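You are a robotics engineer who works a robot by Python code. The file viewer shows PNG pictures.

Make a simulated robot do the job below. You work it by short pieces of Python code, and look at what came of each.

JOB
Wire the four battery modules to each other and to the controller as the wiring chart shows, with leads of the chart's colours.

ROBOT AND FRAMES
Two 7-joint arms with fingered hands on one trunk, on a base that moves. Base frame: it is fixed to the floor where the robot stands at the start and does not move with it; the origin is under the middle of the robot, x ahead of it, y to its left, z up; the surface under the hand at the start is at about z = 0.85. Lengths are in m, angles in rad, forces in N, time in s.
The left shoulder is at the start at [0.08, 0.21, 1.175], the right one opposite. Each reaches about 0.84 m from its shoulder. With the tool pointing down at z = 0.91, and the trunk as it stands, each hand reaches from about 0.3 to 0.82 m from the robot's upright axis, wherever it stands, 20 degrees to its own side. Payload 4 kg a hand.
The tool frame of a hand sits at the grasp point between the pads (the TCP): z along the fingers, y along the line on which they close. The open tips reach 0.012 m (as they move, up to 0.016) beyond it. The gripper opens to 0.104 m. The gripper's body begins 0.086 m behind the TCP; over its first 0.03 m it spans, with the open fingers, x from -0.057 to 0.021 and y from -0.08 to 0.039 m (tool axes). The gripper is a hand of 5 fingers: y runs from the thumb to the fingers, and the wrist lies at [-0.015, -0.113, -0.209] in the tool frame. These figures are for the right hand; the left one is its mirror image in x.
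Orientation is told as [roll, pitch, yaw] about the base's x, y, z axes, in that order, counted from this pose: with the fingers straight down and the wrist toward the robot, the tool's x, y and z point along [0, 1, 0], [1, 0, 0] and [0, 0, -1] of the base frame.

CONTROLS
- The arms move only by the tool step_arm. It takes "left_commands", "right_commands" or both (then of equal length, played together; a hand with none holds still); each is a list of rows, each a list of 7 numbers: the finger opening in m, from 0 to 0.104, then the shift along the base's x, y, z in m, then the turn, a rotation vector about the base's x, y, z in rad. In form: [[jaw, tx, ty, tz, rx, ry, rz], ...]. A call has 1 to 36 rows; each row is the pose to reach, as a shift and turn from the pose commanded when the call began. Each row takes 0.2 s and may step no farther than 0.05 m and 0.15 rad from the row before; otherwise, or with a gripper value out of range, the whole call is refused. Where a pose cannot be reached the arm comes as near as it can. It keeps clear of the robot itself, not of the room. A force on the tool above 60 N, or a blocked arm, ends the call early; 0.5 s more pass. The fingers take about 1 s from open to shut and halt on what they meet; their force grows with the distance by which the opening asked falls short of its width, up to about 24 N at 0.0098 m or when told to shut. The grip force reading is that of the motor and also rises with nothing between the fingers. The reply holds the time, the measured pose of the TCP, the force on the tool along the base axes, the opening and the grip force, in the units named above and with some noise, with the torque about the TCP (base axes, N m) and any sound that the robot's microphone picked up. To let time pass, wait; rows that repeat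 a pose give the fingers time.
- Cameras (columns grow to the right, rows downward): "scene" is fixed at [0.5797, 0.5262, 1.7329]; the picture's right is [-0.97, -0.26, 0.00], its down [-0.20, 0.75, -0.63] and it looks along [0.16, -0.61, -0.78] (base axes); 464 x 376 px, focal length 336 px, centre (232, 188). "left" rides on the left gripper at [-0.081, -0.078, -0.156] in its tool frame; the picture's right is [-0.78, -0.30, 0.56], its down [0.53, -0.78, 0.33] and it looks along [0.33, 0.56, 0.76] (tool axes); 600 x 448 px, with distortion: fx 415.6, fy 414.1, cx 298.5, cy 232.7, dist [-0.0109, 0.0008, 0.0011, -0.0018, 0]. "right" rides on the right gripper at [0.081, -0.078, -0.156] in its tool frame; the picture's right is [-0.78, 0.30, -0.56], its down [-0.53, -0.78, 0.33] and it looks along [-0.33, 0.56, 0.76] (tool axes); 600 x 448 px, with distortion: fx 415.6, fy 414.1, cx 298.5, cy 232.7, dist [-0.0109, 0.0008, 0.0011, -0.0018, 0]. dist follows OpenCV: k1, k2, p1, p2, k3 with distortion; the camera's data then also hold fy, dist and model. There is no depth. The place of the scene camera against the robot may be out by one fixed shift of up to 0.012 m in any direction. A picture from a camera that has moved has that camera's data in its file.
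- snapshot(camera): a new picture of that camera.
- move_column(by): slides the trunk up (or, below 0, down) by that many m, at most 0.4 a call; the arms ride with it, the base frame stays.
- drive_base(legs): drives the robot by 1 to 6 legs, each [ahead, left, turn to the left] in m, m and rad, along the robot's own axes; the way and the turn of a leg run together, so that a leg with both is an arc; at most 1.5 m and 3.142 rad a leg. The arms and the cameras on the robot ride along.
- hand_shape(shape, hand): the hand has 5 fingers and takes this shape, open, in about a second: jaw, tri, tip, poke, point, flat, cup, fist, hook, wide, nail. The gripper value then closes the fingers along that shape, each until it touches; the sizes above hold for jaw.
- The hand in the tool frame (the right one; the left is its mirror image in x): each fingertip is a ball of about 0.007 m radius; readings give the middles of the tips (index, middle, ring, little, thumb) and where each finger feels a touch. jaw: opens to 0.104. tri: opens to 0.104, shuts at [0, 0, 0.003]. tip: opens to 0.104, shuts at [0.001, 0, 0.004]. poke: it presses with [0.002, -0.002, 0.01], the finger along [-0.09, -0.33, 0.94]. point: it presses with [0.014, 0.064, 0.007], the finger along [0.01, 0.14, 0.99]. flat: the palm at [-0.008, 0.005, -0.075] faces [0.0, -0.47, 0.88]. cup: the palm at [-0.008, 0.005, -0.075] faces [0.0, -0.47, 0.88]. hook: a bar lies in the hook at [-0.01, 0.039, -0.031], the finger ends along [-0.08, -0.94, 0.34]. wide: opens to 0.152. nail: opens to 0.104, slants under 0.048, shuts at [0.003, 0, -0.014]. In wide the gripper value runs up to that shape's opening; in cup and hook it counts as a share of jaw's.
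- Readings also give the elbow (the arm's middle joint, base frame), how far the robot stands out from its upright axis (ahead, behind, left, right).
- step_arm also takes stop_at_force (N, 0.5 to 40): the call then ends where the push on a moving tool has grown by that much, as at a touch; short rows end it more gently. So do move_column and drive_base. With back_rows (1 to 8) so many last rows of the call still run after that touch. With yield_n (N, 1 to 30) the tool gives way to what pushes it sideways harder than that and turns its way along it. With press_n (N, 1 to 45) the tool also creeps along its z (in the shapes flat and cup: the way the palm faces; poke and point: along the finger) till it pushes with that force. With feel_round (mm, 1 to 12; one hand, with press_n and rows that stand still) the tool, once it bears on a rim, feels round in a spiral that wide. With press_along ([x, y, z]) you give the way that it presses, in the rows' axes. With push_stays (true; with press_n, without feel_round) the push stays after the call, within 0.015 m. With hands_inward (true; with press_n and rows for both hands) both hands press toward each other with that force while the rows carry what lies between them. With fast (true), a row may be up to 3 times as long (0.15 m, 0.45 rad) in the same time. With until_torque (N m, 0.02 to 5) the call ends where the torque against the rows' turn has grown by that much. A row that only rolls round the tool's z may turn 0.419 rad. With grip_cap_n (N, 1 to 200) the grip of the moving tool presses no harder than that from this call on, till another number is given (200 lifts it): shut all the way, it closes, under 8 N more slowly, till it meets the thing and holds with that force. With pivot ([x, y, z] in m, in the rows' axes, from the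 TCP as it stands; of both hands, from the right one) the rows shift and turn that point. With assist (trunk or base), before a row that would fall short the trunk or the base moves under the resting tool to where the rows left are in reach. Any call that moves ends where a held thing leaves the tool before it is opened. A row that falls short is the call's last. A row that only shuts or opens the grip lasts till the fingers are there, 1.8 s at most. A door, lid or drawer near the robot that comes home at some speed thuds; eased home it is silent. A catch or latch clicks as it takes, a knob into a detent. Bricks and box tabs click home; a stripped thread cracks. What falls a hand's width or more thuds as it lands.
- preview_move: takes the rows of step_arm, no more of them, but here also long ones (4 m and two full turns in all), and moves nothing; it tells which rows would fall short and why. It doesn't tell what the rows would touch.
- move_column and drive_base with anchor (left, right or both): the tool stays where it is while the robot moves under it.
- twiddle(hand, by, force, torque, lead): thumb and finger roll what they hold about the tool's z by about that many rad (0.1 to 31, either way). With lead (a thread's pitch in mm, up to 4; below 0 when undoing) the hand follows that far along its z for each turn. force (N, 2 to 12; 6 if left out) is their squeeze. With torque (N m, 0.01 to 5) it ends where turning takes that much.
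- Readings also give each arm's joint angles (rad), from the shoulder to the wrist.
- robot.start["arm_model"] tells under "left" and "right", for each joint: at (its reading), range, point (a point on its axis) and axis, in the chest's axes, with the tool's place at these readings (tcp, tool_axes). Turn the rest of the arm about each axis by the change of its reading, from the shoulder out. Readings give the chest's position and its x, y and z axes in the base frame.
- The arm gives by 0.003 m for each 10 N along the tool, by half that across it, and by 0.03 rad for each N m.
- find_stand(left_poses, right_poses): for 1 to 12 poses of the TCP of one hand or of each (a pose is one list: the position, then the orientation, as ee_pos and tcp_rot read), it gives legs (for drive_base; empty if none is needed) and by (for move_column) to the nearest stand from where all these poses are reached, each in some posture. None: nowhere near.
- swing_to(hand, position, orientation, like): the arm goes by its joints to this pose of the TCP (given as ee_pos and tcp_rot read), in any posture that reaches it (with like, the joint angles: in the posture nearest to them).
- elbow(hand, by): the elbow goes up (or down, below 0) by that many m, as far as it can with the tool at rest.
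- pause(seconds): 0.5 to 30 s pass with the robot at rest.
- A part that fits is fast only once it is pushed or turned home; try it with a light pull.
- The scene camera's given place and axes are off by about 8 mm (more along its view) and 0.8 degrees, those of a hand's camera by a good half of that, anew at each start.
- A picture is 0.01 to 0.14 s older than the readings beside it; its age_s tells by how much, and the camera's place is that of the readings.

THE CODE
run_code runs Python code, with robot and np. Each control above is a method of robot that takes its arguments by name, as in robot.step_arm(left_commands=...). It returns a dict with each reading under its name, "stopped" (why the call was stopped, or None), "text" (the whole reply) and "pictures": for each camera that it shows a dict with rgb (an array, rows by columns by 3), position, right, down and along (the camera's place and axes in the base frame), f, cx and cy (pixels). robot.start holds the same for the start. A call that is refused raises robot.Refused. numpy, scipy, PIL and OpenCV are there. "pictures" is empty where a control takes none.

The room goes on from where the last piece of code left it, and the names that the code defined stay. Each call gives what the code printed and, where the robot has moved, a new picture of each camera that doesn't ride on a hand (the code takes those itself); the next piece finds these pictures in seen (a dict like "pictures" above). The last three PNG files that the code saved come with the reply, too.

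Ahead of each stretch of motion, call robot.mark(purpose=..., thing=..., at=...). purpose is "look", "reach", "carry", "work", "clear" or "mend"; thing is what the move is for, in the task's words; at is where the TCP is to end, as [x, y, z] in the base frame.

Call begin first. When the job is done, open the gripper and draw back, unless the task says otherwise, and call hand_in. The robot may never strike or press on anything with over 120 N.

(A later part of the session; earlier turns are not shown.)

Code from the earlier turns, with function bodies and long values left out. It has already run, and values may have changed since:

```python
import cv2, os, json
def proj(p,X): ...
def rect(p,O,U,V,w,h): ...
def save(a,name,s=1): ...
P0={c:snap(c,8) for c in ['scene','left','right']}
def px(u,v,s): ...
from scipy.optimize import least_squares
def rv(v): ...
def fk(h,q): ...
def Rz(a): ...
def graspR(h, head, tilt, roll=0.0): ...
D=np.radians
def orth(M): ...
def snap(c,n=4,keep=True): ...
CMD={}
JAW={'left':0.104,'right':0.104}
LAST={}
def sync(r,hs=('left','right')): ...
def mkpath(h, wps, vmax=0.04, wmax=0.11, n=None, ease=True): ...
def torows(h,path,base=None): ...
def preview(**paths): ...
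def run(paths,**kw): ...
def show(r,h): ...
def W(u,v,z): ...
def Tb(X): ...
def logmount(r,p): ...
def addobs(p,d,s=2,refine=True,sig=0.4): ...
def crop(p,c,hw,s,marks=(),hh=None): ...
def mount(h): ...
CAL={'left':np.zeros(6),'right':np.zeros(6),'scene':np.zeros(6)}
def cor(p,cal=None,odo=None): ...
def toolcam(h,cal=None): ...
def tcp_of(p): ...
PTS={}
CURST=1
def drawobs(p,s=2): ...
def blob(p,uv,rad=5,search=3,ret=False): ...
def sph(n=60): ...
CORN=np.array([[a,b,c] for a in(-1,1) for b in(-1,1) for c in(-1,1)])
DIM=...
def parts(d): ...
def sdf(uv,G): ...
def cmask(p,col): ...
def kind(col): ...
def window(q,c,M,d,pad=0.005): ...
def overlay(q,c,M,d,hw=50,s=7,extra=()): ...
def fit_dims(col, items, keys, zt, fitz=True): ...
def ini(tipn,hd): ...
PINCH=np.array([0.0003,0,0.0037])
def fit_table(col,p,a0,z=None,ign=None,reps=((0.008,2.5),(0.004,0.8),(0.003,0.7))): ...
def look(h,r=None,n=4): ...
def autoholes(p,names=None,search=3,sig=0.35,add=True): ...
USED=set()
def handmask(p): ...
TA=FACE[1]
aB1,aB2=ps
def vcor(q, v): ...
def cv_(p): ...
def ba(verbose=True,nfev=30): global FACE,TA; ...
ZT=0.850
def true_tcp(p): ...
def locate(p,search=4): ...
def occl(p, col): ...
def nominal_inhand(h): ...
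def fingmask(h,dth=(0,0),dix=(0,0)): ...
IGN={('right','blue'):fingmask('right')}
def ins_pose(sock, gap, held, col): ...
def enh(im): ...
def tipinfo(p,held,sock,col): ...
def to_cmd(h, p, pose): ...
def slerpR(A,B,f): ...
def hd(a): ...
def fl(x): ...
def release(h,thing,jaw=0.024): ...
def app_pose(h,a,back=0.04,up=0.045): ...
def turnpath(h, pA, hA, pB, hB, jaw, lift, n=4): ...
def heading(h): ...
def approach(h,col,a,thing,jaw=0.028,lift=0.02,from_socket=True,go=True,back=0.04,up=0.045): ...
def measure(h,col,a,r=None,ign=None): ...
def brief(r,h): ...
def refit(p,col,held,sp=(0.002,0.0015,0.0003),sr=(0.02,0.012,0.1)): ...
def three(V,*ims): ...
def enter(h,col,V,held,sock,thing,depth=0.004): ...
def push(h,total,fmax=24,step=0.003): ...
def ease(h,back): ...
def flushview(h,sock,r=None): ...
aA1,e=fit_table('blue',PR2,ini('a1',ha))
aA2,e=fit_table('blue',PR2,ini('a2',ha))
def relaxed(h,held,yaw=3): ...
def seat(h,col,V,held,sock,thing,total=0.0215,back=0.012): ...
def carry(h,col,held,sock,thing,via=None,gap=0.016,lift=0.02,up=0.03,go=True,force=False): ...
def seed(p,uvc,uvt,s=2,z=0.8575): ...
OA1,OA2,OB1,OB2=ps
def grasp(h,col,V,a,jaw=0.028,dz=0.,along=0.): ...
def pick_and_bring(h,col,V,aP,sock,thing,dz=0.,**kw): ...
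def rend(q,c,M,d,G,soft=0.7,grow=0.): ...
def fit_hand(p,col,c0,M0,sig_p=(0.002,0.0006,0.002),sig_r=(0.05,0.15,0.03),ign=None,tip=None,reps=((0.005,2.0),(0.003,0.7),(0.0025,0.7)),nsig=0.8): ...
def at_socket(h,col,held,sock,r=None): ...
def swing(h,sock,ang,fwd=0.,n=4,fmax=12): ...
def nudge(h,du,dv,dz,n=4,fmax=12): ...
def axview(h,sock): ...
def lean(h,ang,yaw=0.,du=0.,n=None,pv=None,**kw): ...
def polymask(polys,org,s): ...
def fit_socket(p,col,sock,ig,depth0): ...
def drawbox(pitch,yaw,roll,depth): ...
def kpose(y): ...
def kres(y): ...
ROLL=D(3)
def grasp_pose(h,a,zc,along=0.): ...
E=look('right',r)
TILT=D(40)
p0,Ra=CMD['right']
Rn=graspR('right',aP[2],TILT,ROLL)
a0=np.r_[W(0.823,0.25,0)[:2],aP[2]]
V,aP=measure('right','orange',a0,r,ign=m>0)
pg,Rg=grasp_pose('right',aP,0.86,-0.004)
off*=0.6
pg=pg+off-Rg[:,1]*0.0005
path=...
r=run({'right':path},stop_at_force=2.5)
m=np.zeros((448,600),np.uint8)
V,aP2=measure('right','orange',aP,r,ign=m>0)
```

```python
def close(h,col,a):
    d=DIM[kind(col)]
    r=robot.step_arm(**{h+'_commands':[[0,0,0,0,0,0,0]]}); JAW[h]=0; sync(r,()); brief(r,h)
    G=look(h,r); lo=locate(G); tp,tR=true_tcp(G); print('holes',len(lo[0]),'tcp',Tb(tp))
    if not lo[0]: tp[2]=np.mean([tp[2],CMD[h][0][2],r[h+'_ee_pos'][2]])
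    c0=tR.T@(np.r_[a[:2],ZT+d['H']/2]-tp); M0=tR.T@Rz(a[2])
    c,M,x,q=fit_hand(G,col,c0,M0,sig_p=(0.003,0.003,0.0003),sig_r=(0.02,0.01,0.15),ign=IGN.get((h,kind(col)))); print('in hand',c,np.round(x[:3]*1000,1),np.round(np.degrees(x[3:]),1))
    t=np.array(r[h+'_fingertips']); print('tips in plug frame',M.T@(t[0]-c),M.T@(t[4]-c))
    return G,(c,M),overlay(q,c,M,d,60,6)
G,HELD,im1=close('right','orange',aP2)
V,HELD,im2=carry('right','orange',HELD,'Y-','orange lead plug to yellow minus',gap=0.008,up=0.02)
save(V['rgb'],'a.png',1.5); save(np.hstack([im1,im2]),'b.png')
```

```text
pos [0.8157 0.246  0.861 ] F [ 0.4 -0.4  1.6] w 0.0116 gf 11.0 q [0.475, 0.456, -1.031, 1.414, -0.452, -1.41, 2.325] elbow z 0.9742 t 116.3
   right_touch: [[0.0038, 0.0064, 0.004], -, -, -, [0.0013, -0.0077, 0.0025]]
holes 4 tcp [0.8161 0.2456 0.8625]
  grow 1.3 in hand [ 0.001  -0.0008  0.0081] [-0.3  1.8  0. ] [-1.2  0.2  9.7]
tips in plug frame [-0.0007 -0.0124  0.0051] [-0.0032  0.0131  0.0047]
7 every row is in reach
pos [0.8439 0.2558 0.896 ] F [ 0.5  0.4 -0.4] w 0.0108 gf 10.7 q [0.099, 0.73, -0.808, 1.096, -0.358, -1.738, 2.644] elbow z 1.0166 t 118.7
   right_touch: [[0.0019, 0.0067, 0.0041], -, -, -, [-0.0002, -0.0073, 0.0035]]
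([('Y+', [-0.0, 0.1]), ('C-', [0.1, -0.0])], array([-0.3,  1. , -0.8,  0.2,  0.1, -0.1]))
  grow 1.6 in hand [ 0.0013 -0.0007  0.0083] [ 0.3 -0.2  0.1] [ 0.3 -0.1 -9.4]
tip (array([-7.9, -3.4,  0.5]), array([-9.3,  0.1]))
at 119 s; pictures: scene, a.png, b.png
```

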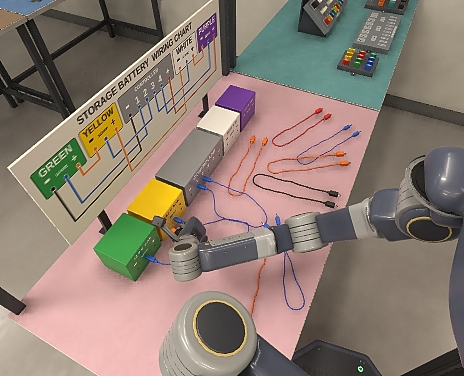

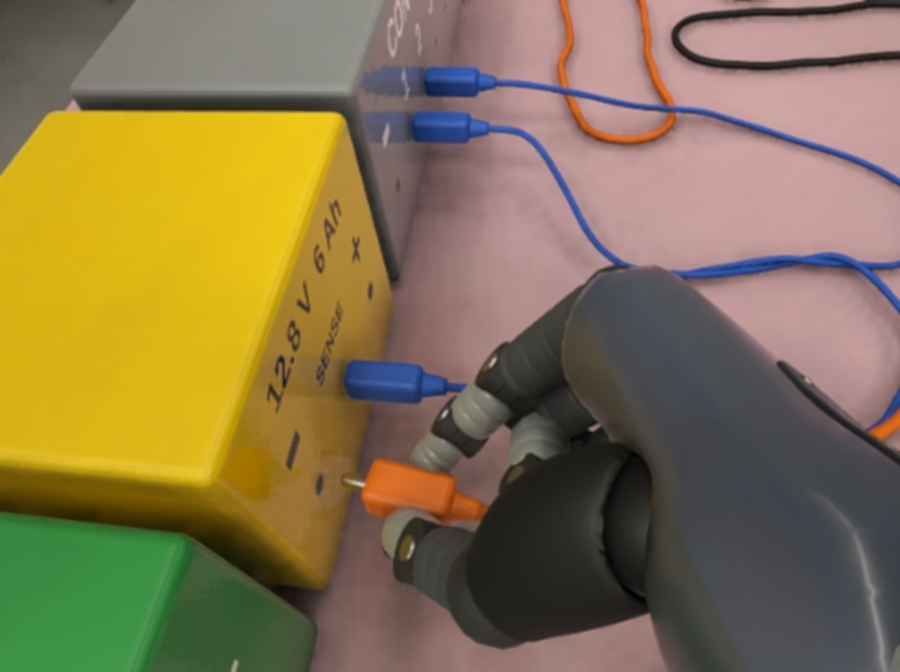

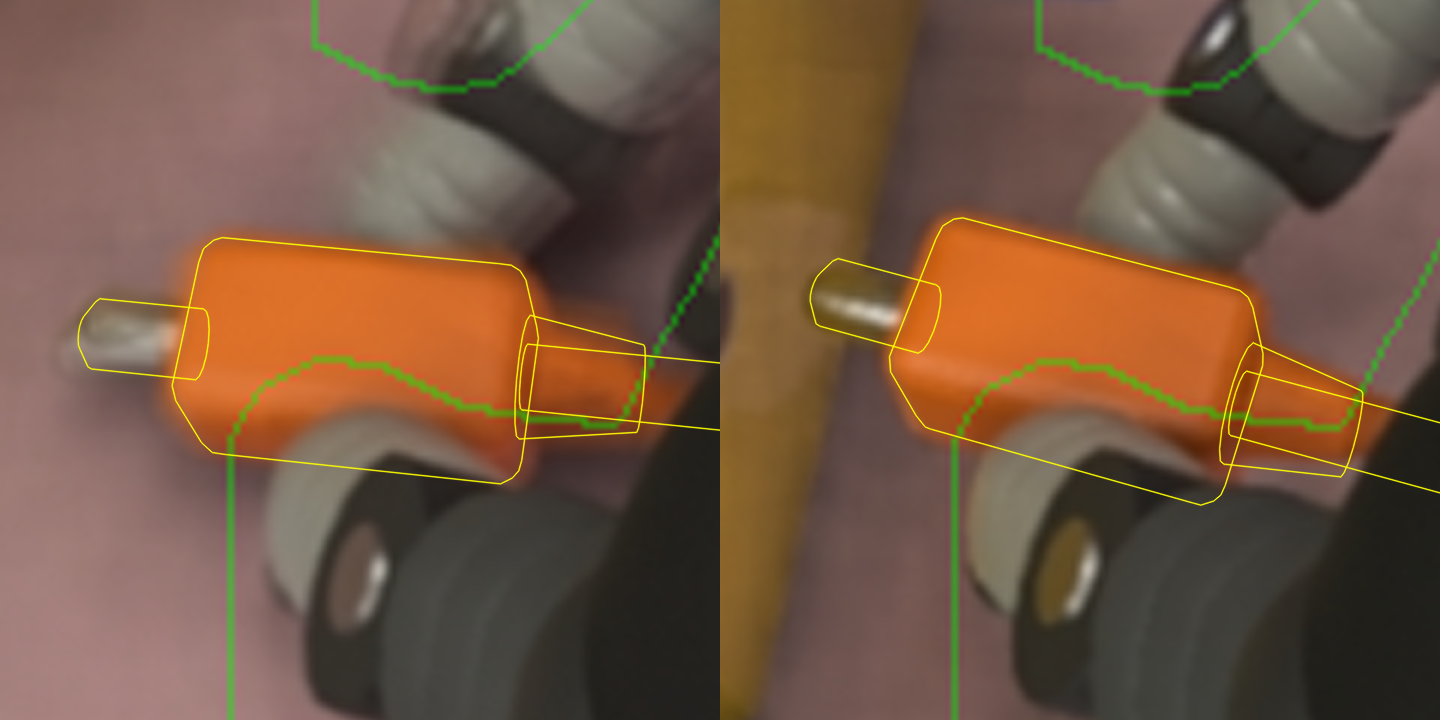

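```python
def wire(p,c,M,d,hw=50,s=6,hh=36,txt='',cc=None):
    q=toolcam(p['cam']); q['rgb']=p['rgb']; cc=proj(q,c) if cc is None else cc
    im=enh(crop(q,cc,hw,s,hh=hh)); B=CORN*(np.array([d['L'],d['W'],d['H']])/2-0.0004); uv=(proj(q,c+B@M.T)-cc+(hw,hh))*s
    for i in range(8):
        for j in range(i):
            if np.abs(CORN[i]-CORN[j]).sum()==2: cv2.line(im,tuple((uv[i]*8).astype(int)),tuple((uv[j]*8).astype(int)),(0,255,255),1,cv2.LINE_AA,3)
    pv=(proj(q,c+parts(d)[3]@M.T)-cc+(hw,hh))*s; cv2.polylines(im,[cv2.convexHull((pv*8).astype(np.int32))],True,(0,255,255),1,cv2.LINE_AA,3)
    cv2.putText(im,txt,(5,20),0,0.6,(255,255,255)); return im
IGN['right','pow']=fingmask('right',dth=(0,0),dix=(0,-40))
V=look('right',None,8); USED.add('Y-'); print(locate(V)); USED.discard('Y-')
ims=[]
for pt in (-10,0,10):
    c,M,x,q=fit_hand(V,'orange',HELD[0],HELD[1]@rv([0,D(pt),0]),sig_p=(0.002,0.002,0.0003),sig_r=(0.1,0.001,0.2),ign=IGN['right','pow']); print(c,np.degrees(x[3:]))
    ims.append(wire(V,c,M,DIM['pow'],txt=f'pitch {pt}',cc=np.array([272,326.])))
save(np.vstack([np.hstack(ims[:2]),np.hstack([ims[2],enh(crop(V,(272,326),50,6,hh=36))])]),'a.png',1.3)
```

```text
([('Y+', [-0.0, 0.1]), ('C-', [0.1, -0.0])], array([-0.3,  1. , -0.7,  0.1,  0.1, -0.1]))
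  grow 1.47 [ 0.0017 -0.0006  0.0085] [-1.8186  0.0027  3.0714]
  grow 1.5 [ 0.0014 -0.0007  0.0083] [ 1.2448 -0.0004 -0.0175]
  grow 1.92 [ 0.0012 -0.0009  0.0081] [ 1.4666 -0.0042 -3.0818]
at 119 s; pictures: a.png
```

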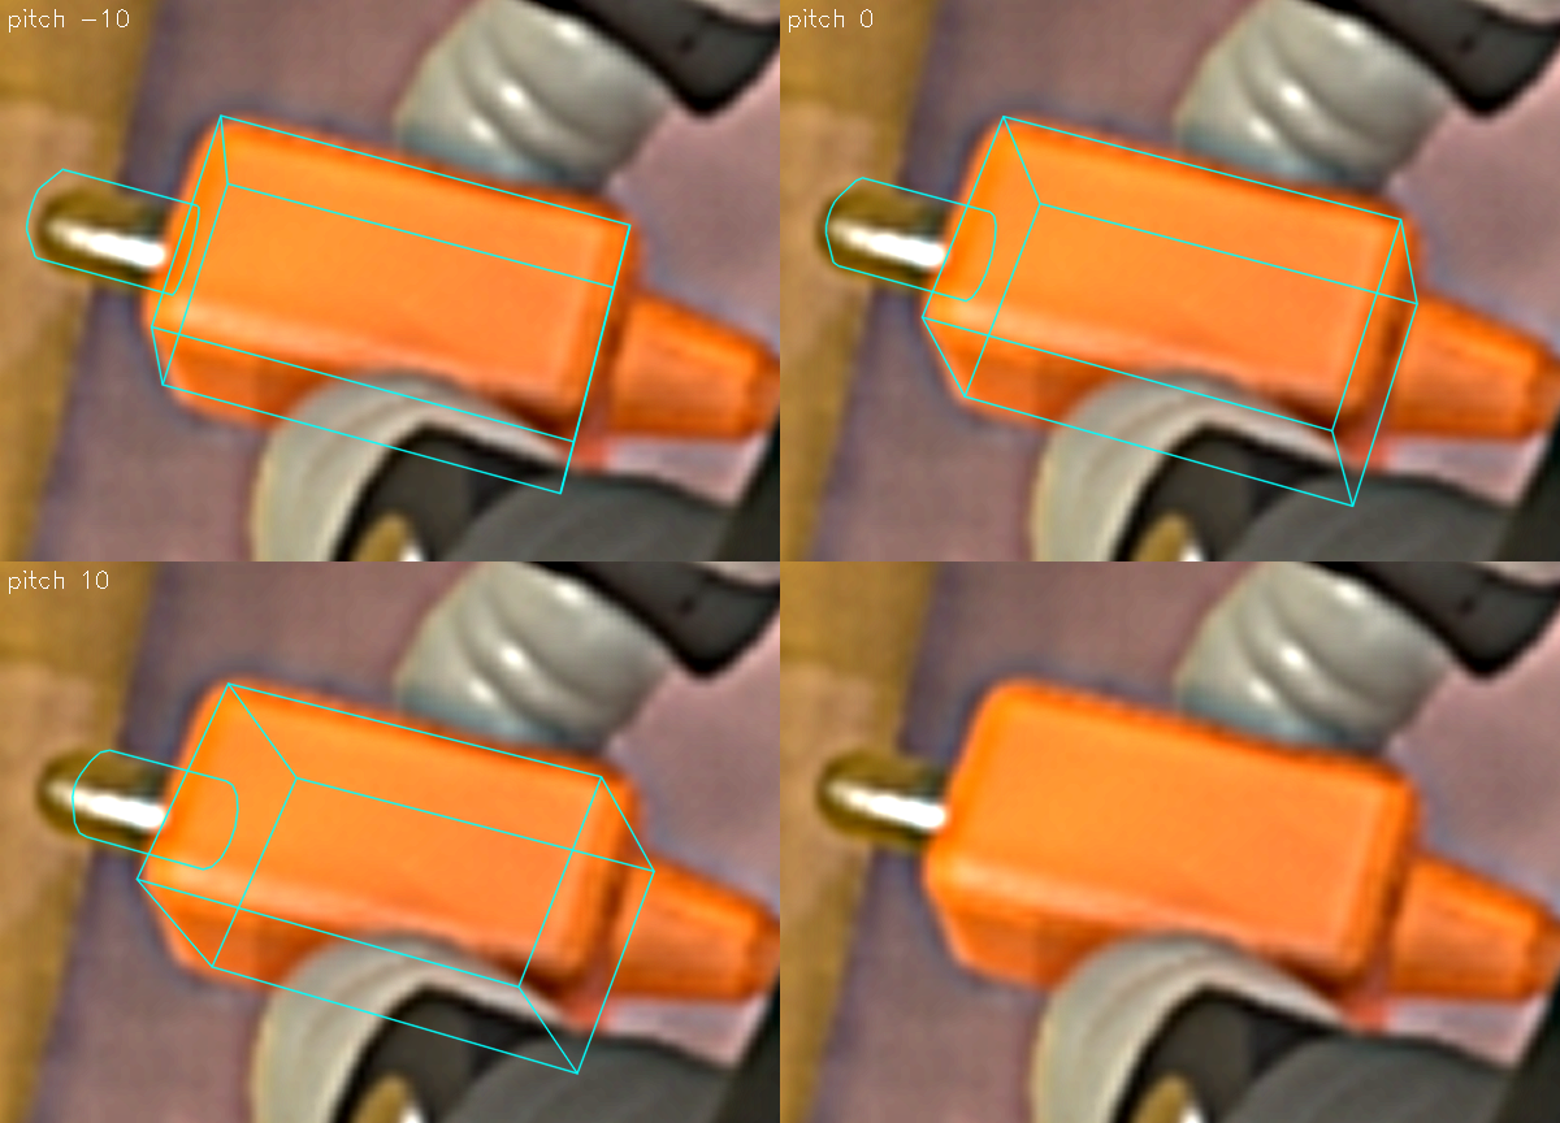

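```python
HELD,q=refit(V,'orange',HELD,sr=(0.05,0.01,0.1))
E,H2,im1,F,ti,slip=enter('right','orange',V,HELD,'Y-','push orange plug into yellow minus',depth=0.003)
save(axview('right','Y-'),'a.png')
```

```text
grow 1.52 in hand [ 0.0014 -0.0007  0.0083] [0. 0. 0.] [ 0.9 -0.  -0. ]
pos [0.8538 0.2519 0.896 ] F [-3.3 -2.8 -0.1] w 0.0099 gf 20.6 q [0.204, 0.691, -0.876, 1.182, -0.354, -1.625, 2.517] elbow z 1.0102 t 120.6
   right_touch: [[0.0027, 0.0072, 0.0044], -, -, -, [0.0006, -0.0084, 0.0028]]
  grow 1.8 in hand [0.002  0.0001 0.0086] [ 0.7 -0.8  0.1] [-0.9 -0.1  4.5]
tip (array([ 3.3, -0.8, -0.5]), array([4.2, 0.2]))
tips [0.0029, 0.0113, 0.0046] [0.0008, -0.0134, 0.0024] torque [-0.012   0.0588 -0.06  ]
at 121 s; pictures: scene, a.png
```

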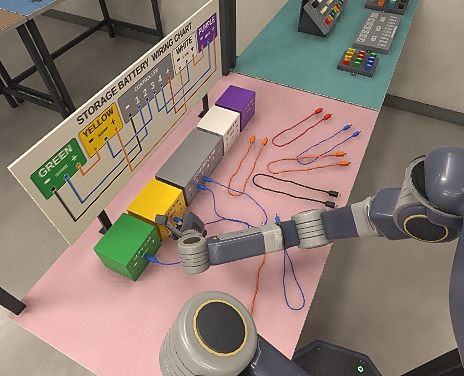

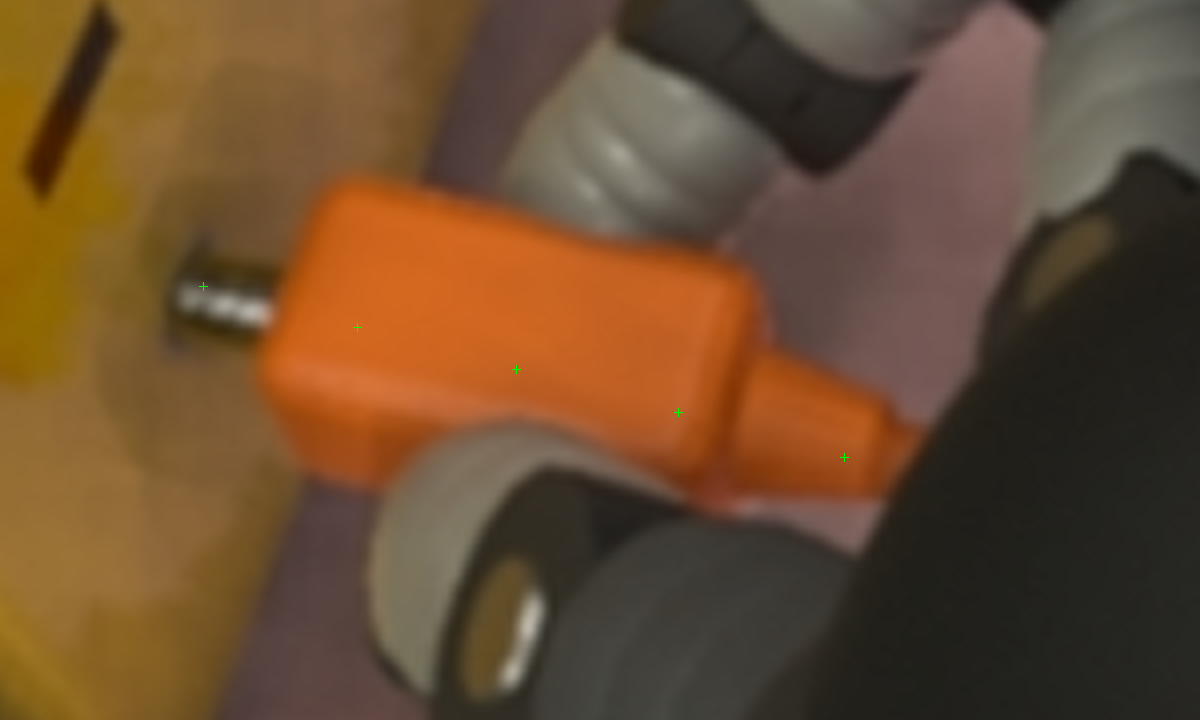

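```python
def drive_in(h,sock,du,dv,dz,yaw,n=3,fmax=25):
    p0,Ra=CMD[h]
    r=run({h:[(p0+W(du,dv,dz)*f,Rz(yaw*f)@Ra,0) for f in np.arange(1,n+1)/n]},stop_at_force=fmax); brief(r,h); return r
def status(h,col,sock,held):
    E=look(h,None,4); h2,q=refit(E,col,held,sp=(0.004,0.003,0.001),sr=(0.1,0.01,0.2)); ti=tipinfo(E,h2,sock,col); print('tip',ti)
    return h2,axview(h,sock)
r=drive_in('right','Y-',0.005,0.0025,0,D(-4))
H2,im=status('right','orange','Y-',H2); save(im,'a.png')
```

```text
pos [0.8564 0.2565 0.8946] F [-5.4 -1.  -0.3] w 0.0089 gf 23.1 q [0.141, 0.733, -0.845, 1.1, -0.342, -1.662, 2.58] elbow z 1.0195 t 122.1
   right_touch: [[0.0014, 0.0069, 0.0041], -, -, -, [-0.0003, -0.0075, 0.0017]]
  grow 1.89 in hand [ 0.0007 -0.0004  0.007 ] [-1.9  0.6  0.5] [-0.8 -0.  -3.3]
tip (array([2.3, 1.6, 0.9]), array([-3. ,  0.2]))
tips [0.0004, 0.0108, 0.0047] [0.0004, -0.012, 0.0019] torque [-0.0098 -0.002  -0.02  ]
at 122 s; pictures: scene, a.png
```

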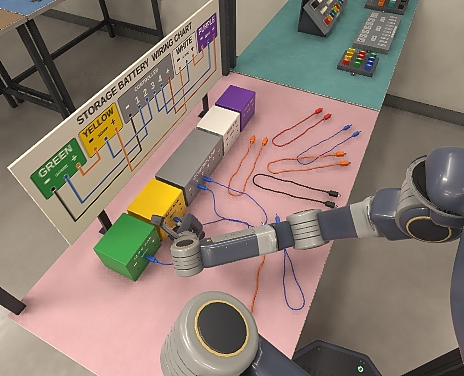

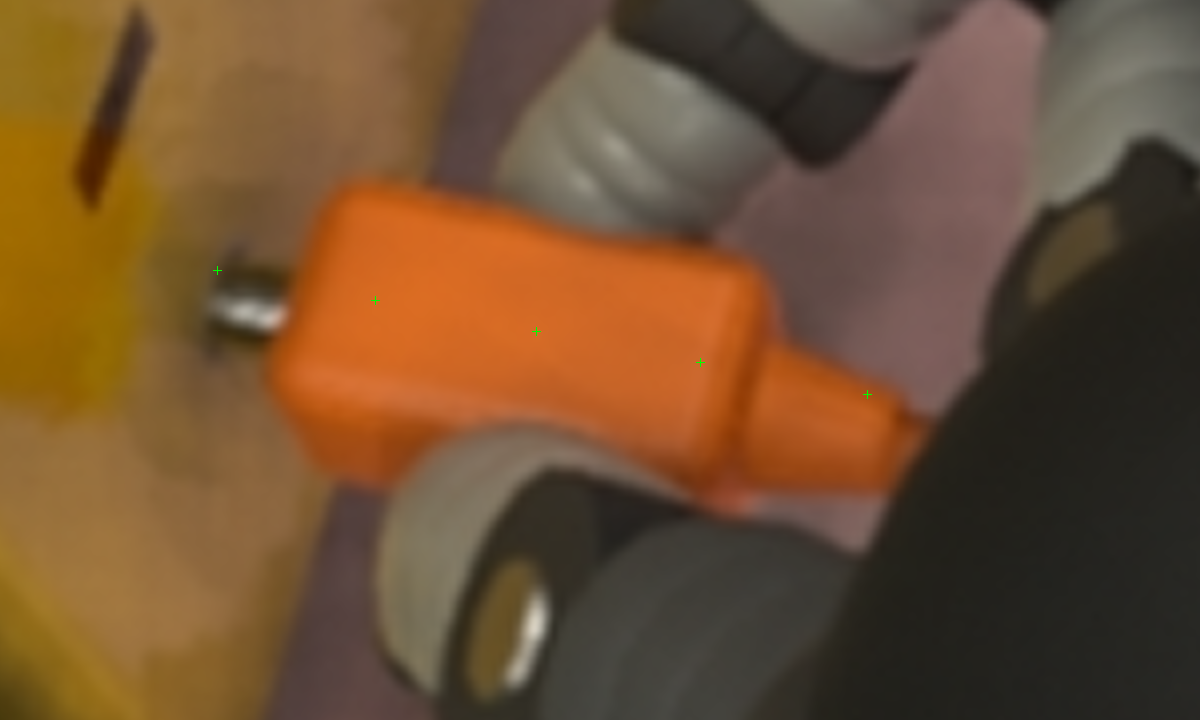

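```python
r=drive_in('right','Y-',0.006,0.0005,0,D(-3))
H2,im=status('right','orange','Y-',H2); save(im,'a.png')
```

```text
pos [0.8622 0.2552 0.8949] F [-8.6 -1.   1.6] w 0.0089 gf 24.0 q [0.098, 0.773, -0.819, 1.025, -0.328, -1.676, 2.616] elbow z 1.0284 t 123.2
   right_touch: [[0.0007, 0.0082, 0.0035], -, -, -, [-0.0007, -0.0063, 0.002]]
   heard: snap
  grow 4.06 in hand [ 0.01   -0.0011  0.014 ] [11.6  0.4  0.6] [-16.5  -0.    5.6]
tip (array([21.8,  2.3,  0.6]), array([-0.2, -1. ]))
tips [0.0004, 0.0108, 0.0047] [-0.0015, -0.0121, 0.0011] torque [ 0.0038  0.0314 -0.01  ]
at 123 s; pictures: scene, a.png
```

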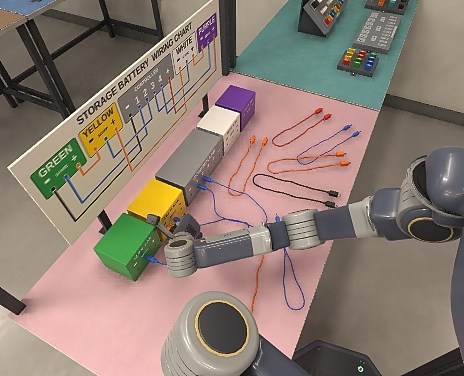

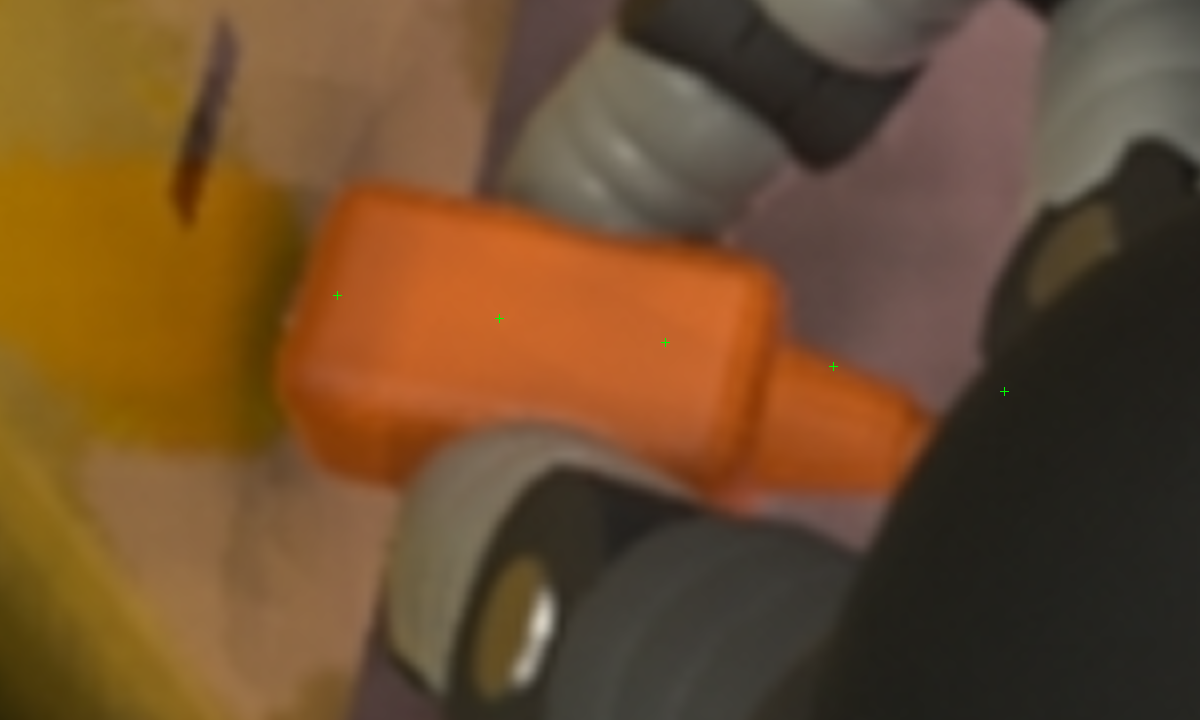

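```python
r=push('right',0.004,step=0.002); im1=axview('right','Y-')
r=ease('right',0.0115); USED.add('Y-')
save(np.vstack([im1,axview('right','Y-')]),'a.png')
```

```text
pos [0.8638 0.2552 0.8957] F [-16.   -2.1   2.4] w 0.009 gf 24.2 q [0.093, 0.782, -0.813, 1.007, -0.323, -1.67, 2.615] elbow z 1.0282 t 124.2
   right_touch: [[0.0002, 0.0072, 0.004], -, -, -, [-0.0014, -0.007, 0.002]]
tips [0.0004, 0.0108, 0.0047] [-0.0026, -0.011, 0.0015] torque [ 0.0216 -0.0058 -0.02  ]
pos [0.8605 0.257  0.8953] F [ 4.5  0.5 -1.6] w 0.0087 gf 23.8 q [0.105, 0.756, -0.82, 1.054, -0.342, -1.682, 2.615] elbow z 1.0229 t 125.1
   right_touch: [[0.0013, 0.0079, 0.0031], -, -, -, [0.0025, -0.0066, 0.0024]]
tips [0.0004, 0.0108, 0.0047] [0.0018, -0.0124, 0.0019] torque [-0.0136 -0.0334  0.08  ]
at 125 s; pictures: scene, a.png
```

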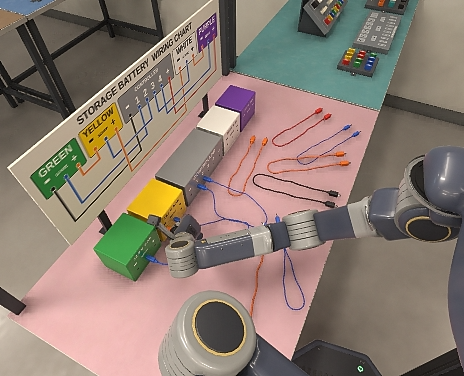

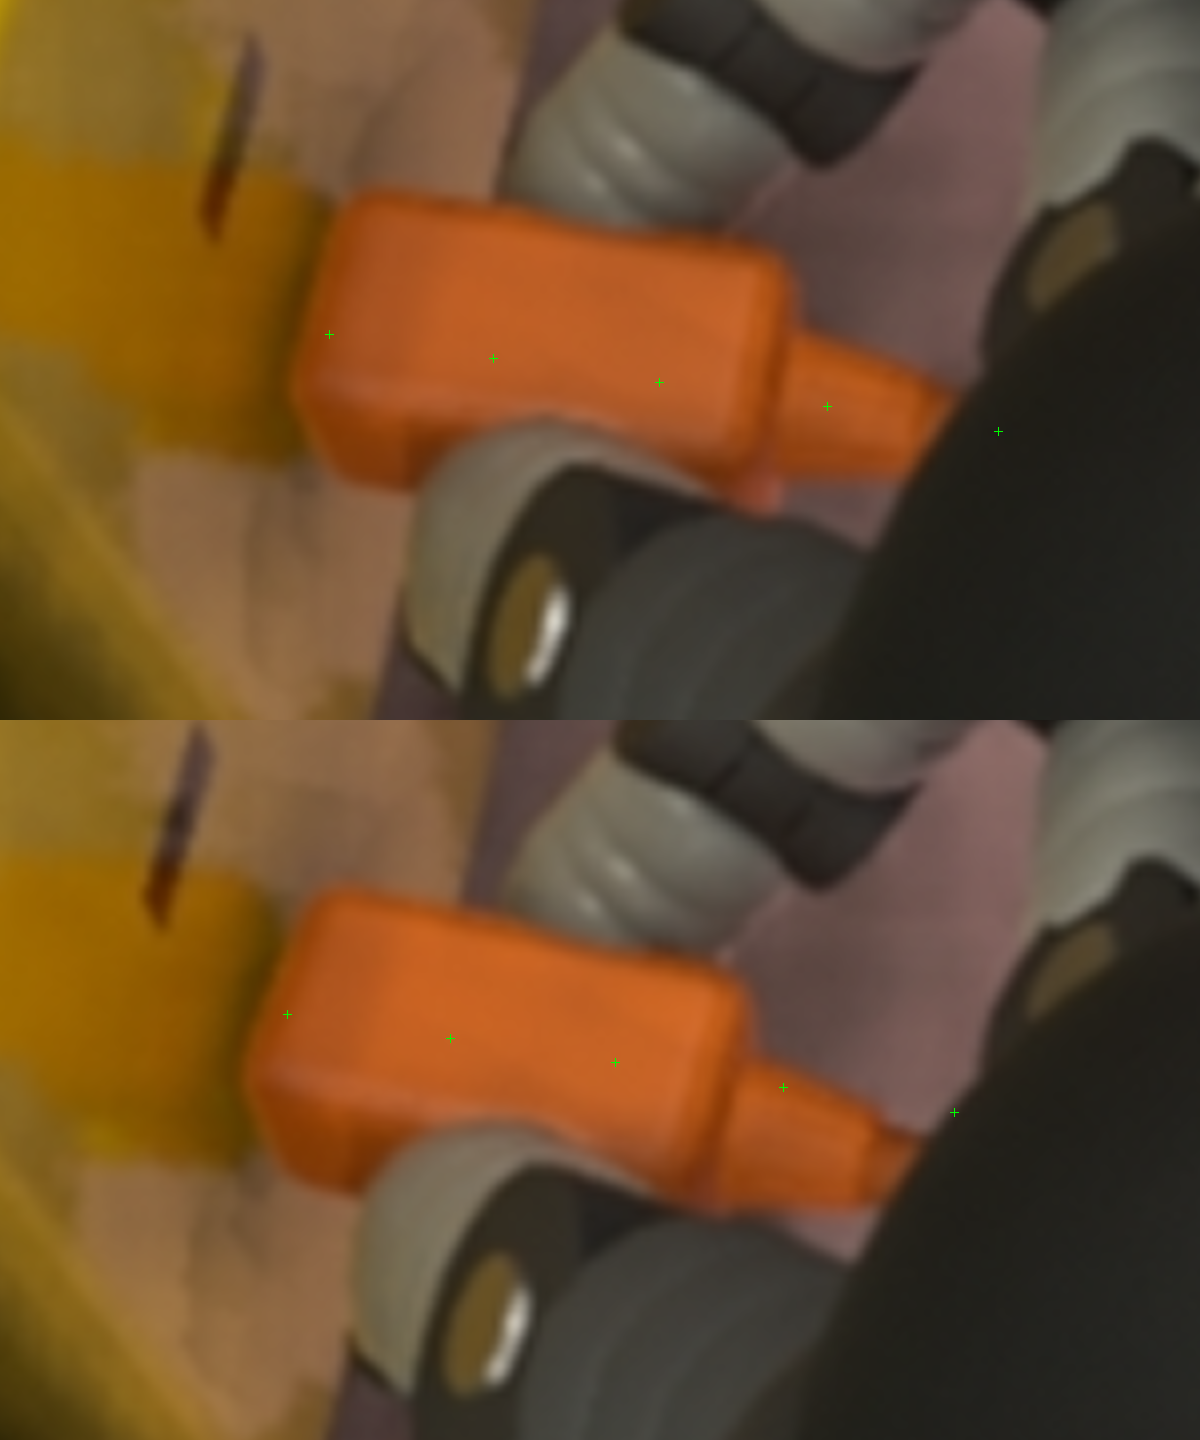

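```python
S1=snap('scene',8); S1['stand']=CURST
def scene_top(p,z=0.856,u0=0.95,u1=0.38,v0=0.62,v1=-0.66,res=0.001):
    im=rect(cor(p),W(u0,v0,z),W(0,-res,0),W(-res,0,0),int((v0-v1)/res),int((u0-u1)/res))
    for u in np.arange(0.4,0.95,0.1):
        for v in np.arange(-0.6,0.62,0.1):
            if v1<v<v0 and u1<u<u0: cv2.drawMarker(im,(int((v0-v)/res),int((u0-u)/res)),(0,0,0),cv2.MARKER_CROSS,6,1)
    for v in np.arange(-0.6,0.62,0.1): cv2.putText(im,f'{v:.1f}',(int((v0-v)/res)-10,12),0,0.4,(0,0,0))
    for u in np.arange(0.4,0.95,0.1): cv2.putText(im,f'{u:.1f}',(2,int((u0-u)/res)+4),0,0.4,(0,0,0))
    return im
# calibrate the scene camera on the plugs and corners measured so far
S0=P0['scene']
sp=[(np.r_[aB1[:2],0.8555],(621,623)),(np.r_[aB2[:2],0.8555],(631,656)),(np.r_[aA1[:2],0.8555],(533,800)),(np.r_[aA2[:2],0.8555],(568,830)),
    (np.r_[OA1[:2],0.857],(706,954)),(np.r_[OA2[:2],0.857],(748,991)),(np.r_[OB1[:2],0.857],(758,420)),(np.r_[OB2[:2],0.857],(794,425)),
    (PTS['G-'],(414,804)),(PTS['G+'],(464,735)),(PTS['Y-'],(501,684)),(PTS['Y+'],(544,627)),(PTS['C-'],(575,583))]
f=lambda y:np.r_[((proj(cor(S0,{'scene':y}),np.array([a for a,b in sp]))-np.array([px(*b,3) for a,b in sp]))/0.4).ravel(),y/np.r_[[0.01]*3,[0.014]*3]]
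s=least_squares(f,np.zeros(6),loss='soft_l1'); CAL['scene']=s.x; print(s.x,np.round(s.fun*0.4,1))
save(np.vstack([scene_top(S0),scene_top(S1)]),'a.png')
```

```text
[-0.0087 -0.006   0.005   0.0109  0.0066  0.0015] [-0.7  0.2  0.1  0.1 -0.  -0.4 -0.2 -0.3  0.1 -0.1  0.1 -0.1  0.2 -0.1  0.4  0.3 -0.1  0.5  0.3 -0.1 -0.3  0.6 -0.  -0.5 -0.2  0.2 -0.3 -0.2  0.2  0.3  0.2  0. ]
at 125 s; pictures: a.png
```

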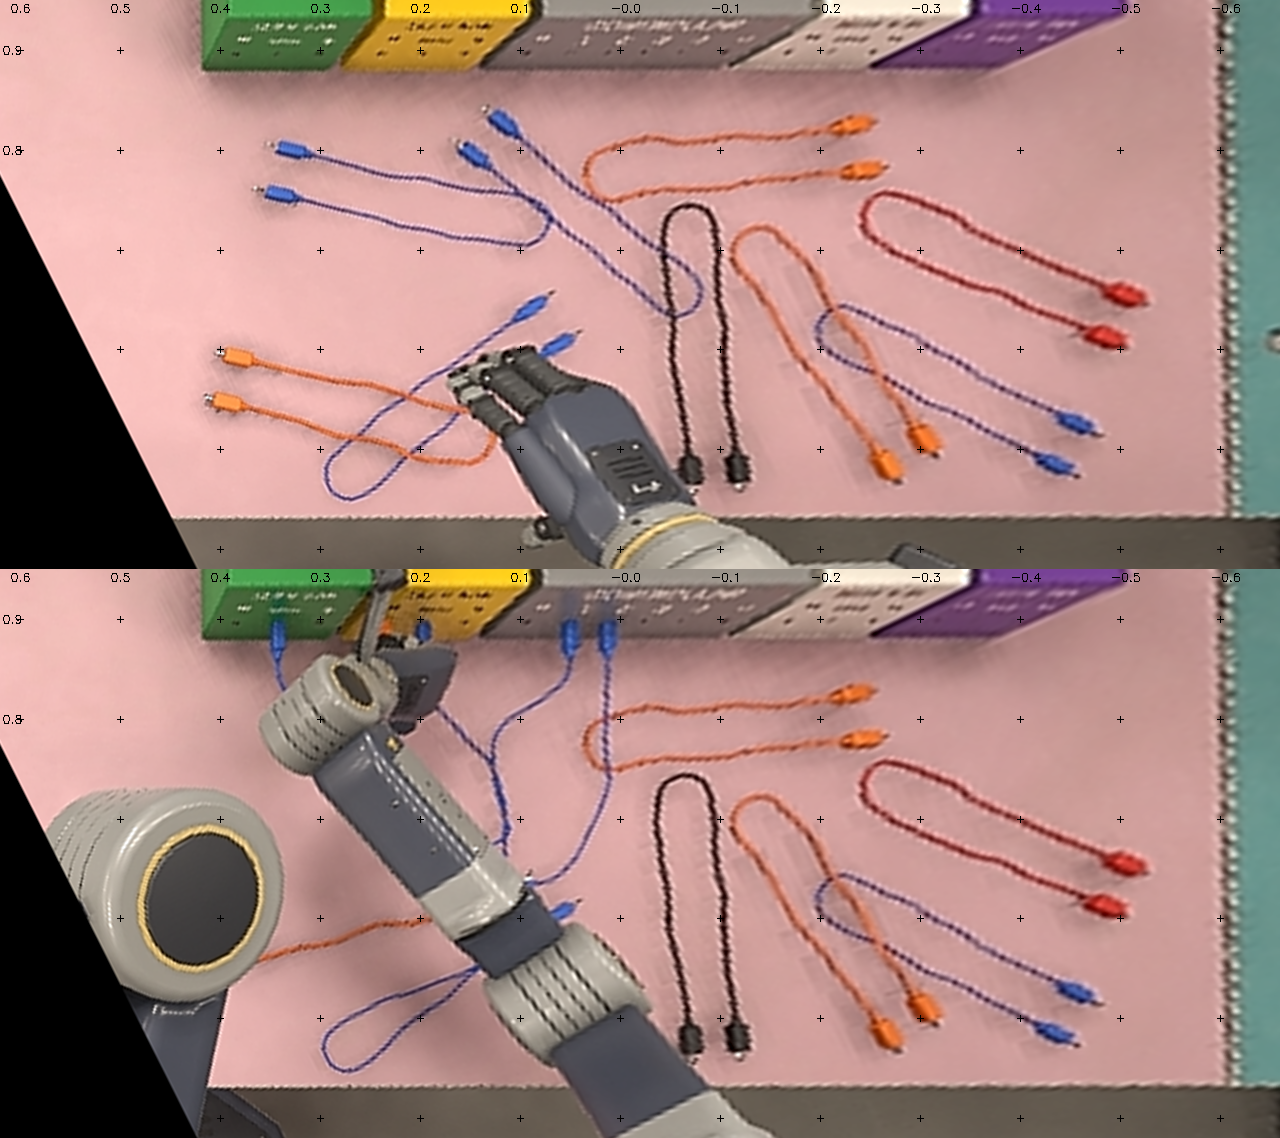

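```python
ZTOUCH=0.8620
def nominal_inhand(h): return graspR(h,0,TILT,ROLL*(1 if h=='right' else -1)).T
def settle(h):
    prev=None
    for i in range(8):
        a=cv2.GaussianBlur(robot.snapshot(camera=h)['pictures'][h]['rgb'][270:370,220:380].astype(np.float32),(0,0),1.5)
        if prev is not None and np.percentile(np.abs(a-prev),99.5)<5: break
        prev=a
def grasp(h,col,V,a,jaw=0.028,dz=0.,along=None):
    along=(-0.004 if col!='blue' else -0.002) if along is None else along
    pg,Rg=grasp_pose(h,a,0.86,along); pg[2]=ZTOUCH+dz
    off=CMD[h][0]-true_tcp(V)[0]; off=np.clip(off,-0.0015,0.0015)*0.5+Rg[:,1]*0.0003; off[2]=0
    path=mkpath(h,[(pg+off-hd(a[2])*0.004+np.array([0,0,0.016]),Rg,jaw),(pg+off+np.array([0,0,0.002]),Rg,jaw)],vmax=0.022)+[(pg+off,Rg,jaw)]
    t=preview(**{h:path}); assert 'every row' in t,t
    r=run({h:path})
    return close(h,col,a)
def close(h,col,a):
    d=DIM[kind(col)]
    r=robot.step_arm(**{h+'_commands':[[0,0,0,0,0,0,0]]}); JAW[h]=0; sync(r,()); brief(r,h); settle(h)
    G=look(h,r,3); lo=locate(G); tp,tR=true_tcp(G); print('holes',len(lo[0]),'tcp',Tb(tp))
    tp[2]=np.mean([tp[2]]*(1+(len(lo[0])>2))+[CMD[h][0][2],r[h+'_ee_pos'][2]])
    c0=tR.T@(np.r_[a[:2],ZT+d['H']/2]-tp); M0=tR.T@Rz(a[2])
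    c,M,x,q=fit_hand(G,col,c0,M0,sig_p=(0.003,0.003,0.0003),sig_r=(0.02,0.01,0.15),ign=IGN.get((h,kind(col)))); print('in hand',c,np.round(x[:3]*1000,1),np.round(np.degrees(x[3:]),1))
    t=np.array(r[h+'_fingertips']); print('tips in plug frame',M.T@(t[0]-c),M.T@(t[4]-c))
    return G,(c,M),overlay(q,c,M,d,60,6)
def measure(h,col,a,r=None,ign=None,wide=False):
    V=look(h,r); lo=locate(V); print('holes',len(lo[0]),lo[1])
    a2,e=fit_table(col,V,a,ign=ign); print('plug',Tb(np.r_[a2[:2],0])[:2],np.degrees(a2[2]-TA),'moved',np.round((a2-a)*[1000,1000,57.3],1),'err',round(e,3))
    d=DIM[kind(col)]
    im=np.hstack([cv2.resize(V['rgb'],(900,672),interpolation=cv2.INTER_CUBIC),overlay(cv_(V),np.r_[a2[:2],ZT+d['H']/2],Rz(a2[2]),d,56,6)])
    save(im,'a.png'); return V,a2
def A(u,v,deg): return np.r_[W(u,v,0)[:2],TA+D(deg)]
release('right','orange lead plug in yellow minus',0.025)
V,aP=approach('right','orange',A(0.549,0.393,90),'other plug of the orange lead',jaw=0.028,back=0.045,up=0.05)
```

```text
18 every row is in reach
pos [0.5487 0.3461 0.9132] F [-0.1 -0.5  0.7] w 0.0283 gf 0.1 q [0.349, -0.517, -0.258, 2.243, 0.485, -1.094, 0.161] elbow z 0.9987 t 130.7
holes 1 [ 0.7  0.2  1.5 -0.3 -1.4  0.4]
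plug [0.5483 0.398 ] 105.01626098986297 moved [ 0.3  5.  15. ] err 0.194
at 131 s; pictures: scene, a.png
```

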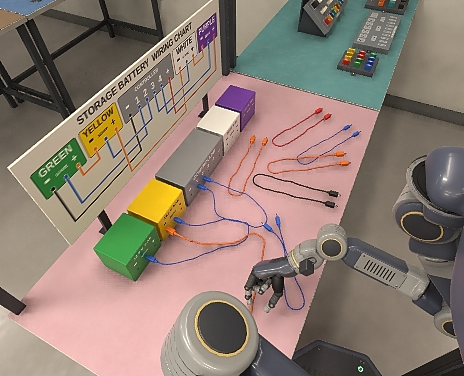

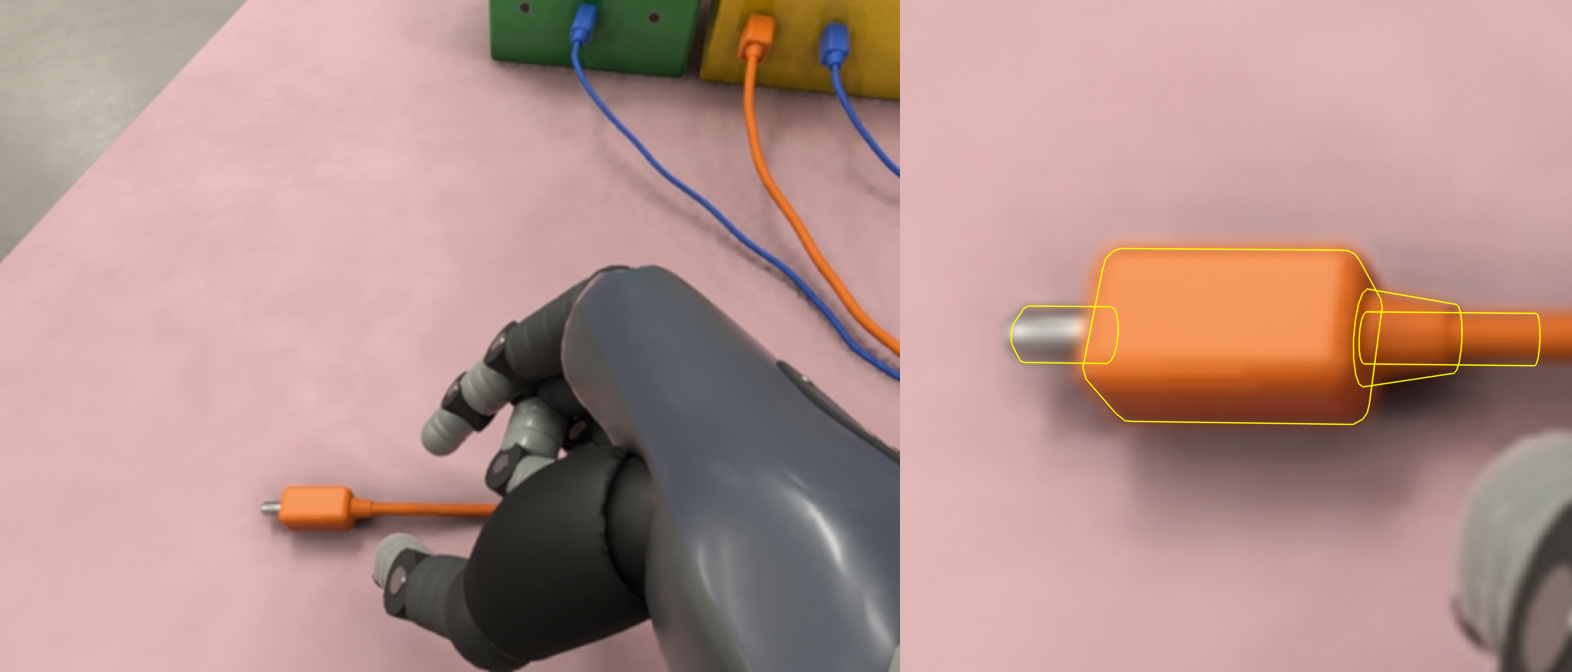

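```python
V,HELD=pick_and_bring('right','orange',V,aP,'G+','orange lead plug to green plus',lift=0.025,gap=0.012)
if LAST['right_ee_pos'][2]>0.88: save(wire(V,*HELD,DIM['pow']),'c.png',1.5)
```

```text
pos [0.5512 0.3928 0.862 ] F [-1.   0.7 -0.8] w 0.0101 gf 10.7 q [0.276, -0.354, -0.3, 1.99, 0.6, -1.093, -0.005] elbow z 0.9756 t 133.9
   right_touch: [[-0.0005, 0.0049, 0.0035], -, -, -, [0.0005, -0.0102, 0.0026]]
holes 0 tcp [0.5514 0.3926 0.8634]
  grow 0.74 in hand [ 0.0015 -0.0021  0.0085] [0.6 0.7 0. ] [-0.5  0.2  6. ]
tips in plug frame [-0.0045 -0.0118  0.0023] [-0.0053  0.0133  0.0045]
20 every row is in reach
pos [0.8384 0.313  0.8952] F [ 0.2 -0.1 -0.4] w 0.0104 gf 11.1 q [-0.066, 0.726, -0.709, 1.052, -0.429, -1.712, 2.601] elbow z 1.0193 t 138.4
   right_touch: [[0.0008, 0.0057, 0.004], -, -, -, [0.0002, -0.0086, 0.0022]]
([('Y+', [0.0, -0.1]), ('C-', [-0.0, 0.2])], array([ 0.5,  0.3, -0.6,  0.5, -0. ,  0.3]))
  grow 1.31 in hand [ 0.0018 -0.0021  0.0087] [0.3 0.  0. ] [ 0.  -0.1 -1.2]
tip (array([-12. ,   1.8,   1.4]), array([-1.1,  0.1]))
at 138 s; pictures: scene, a.png, b.png, c.png
```

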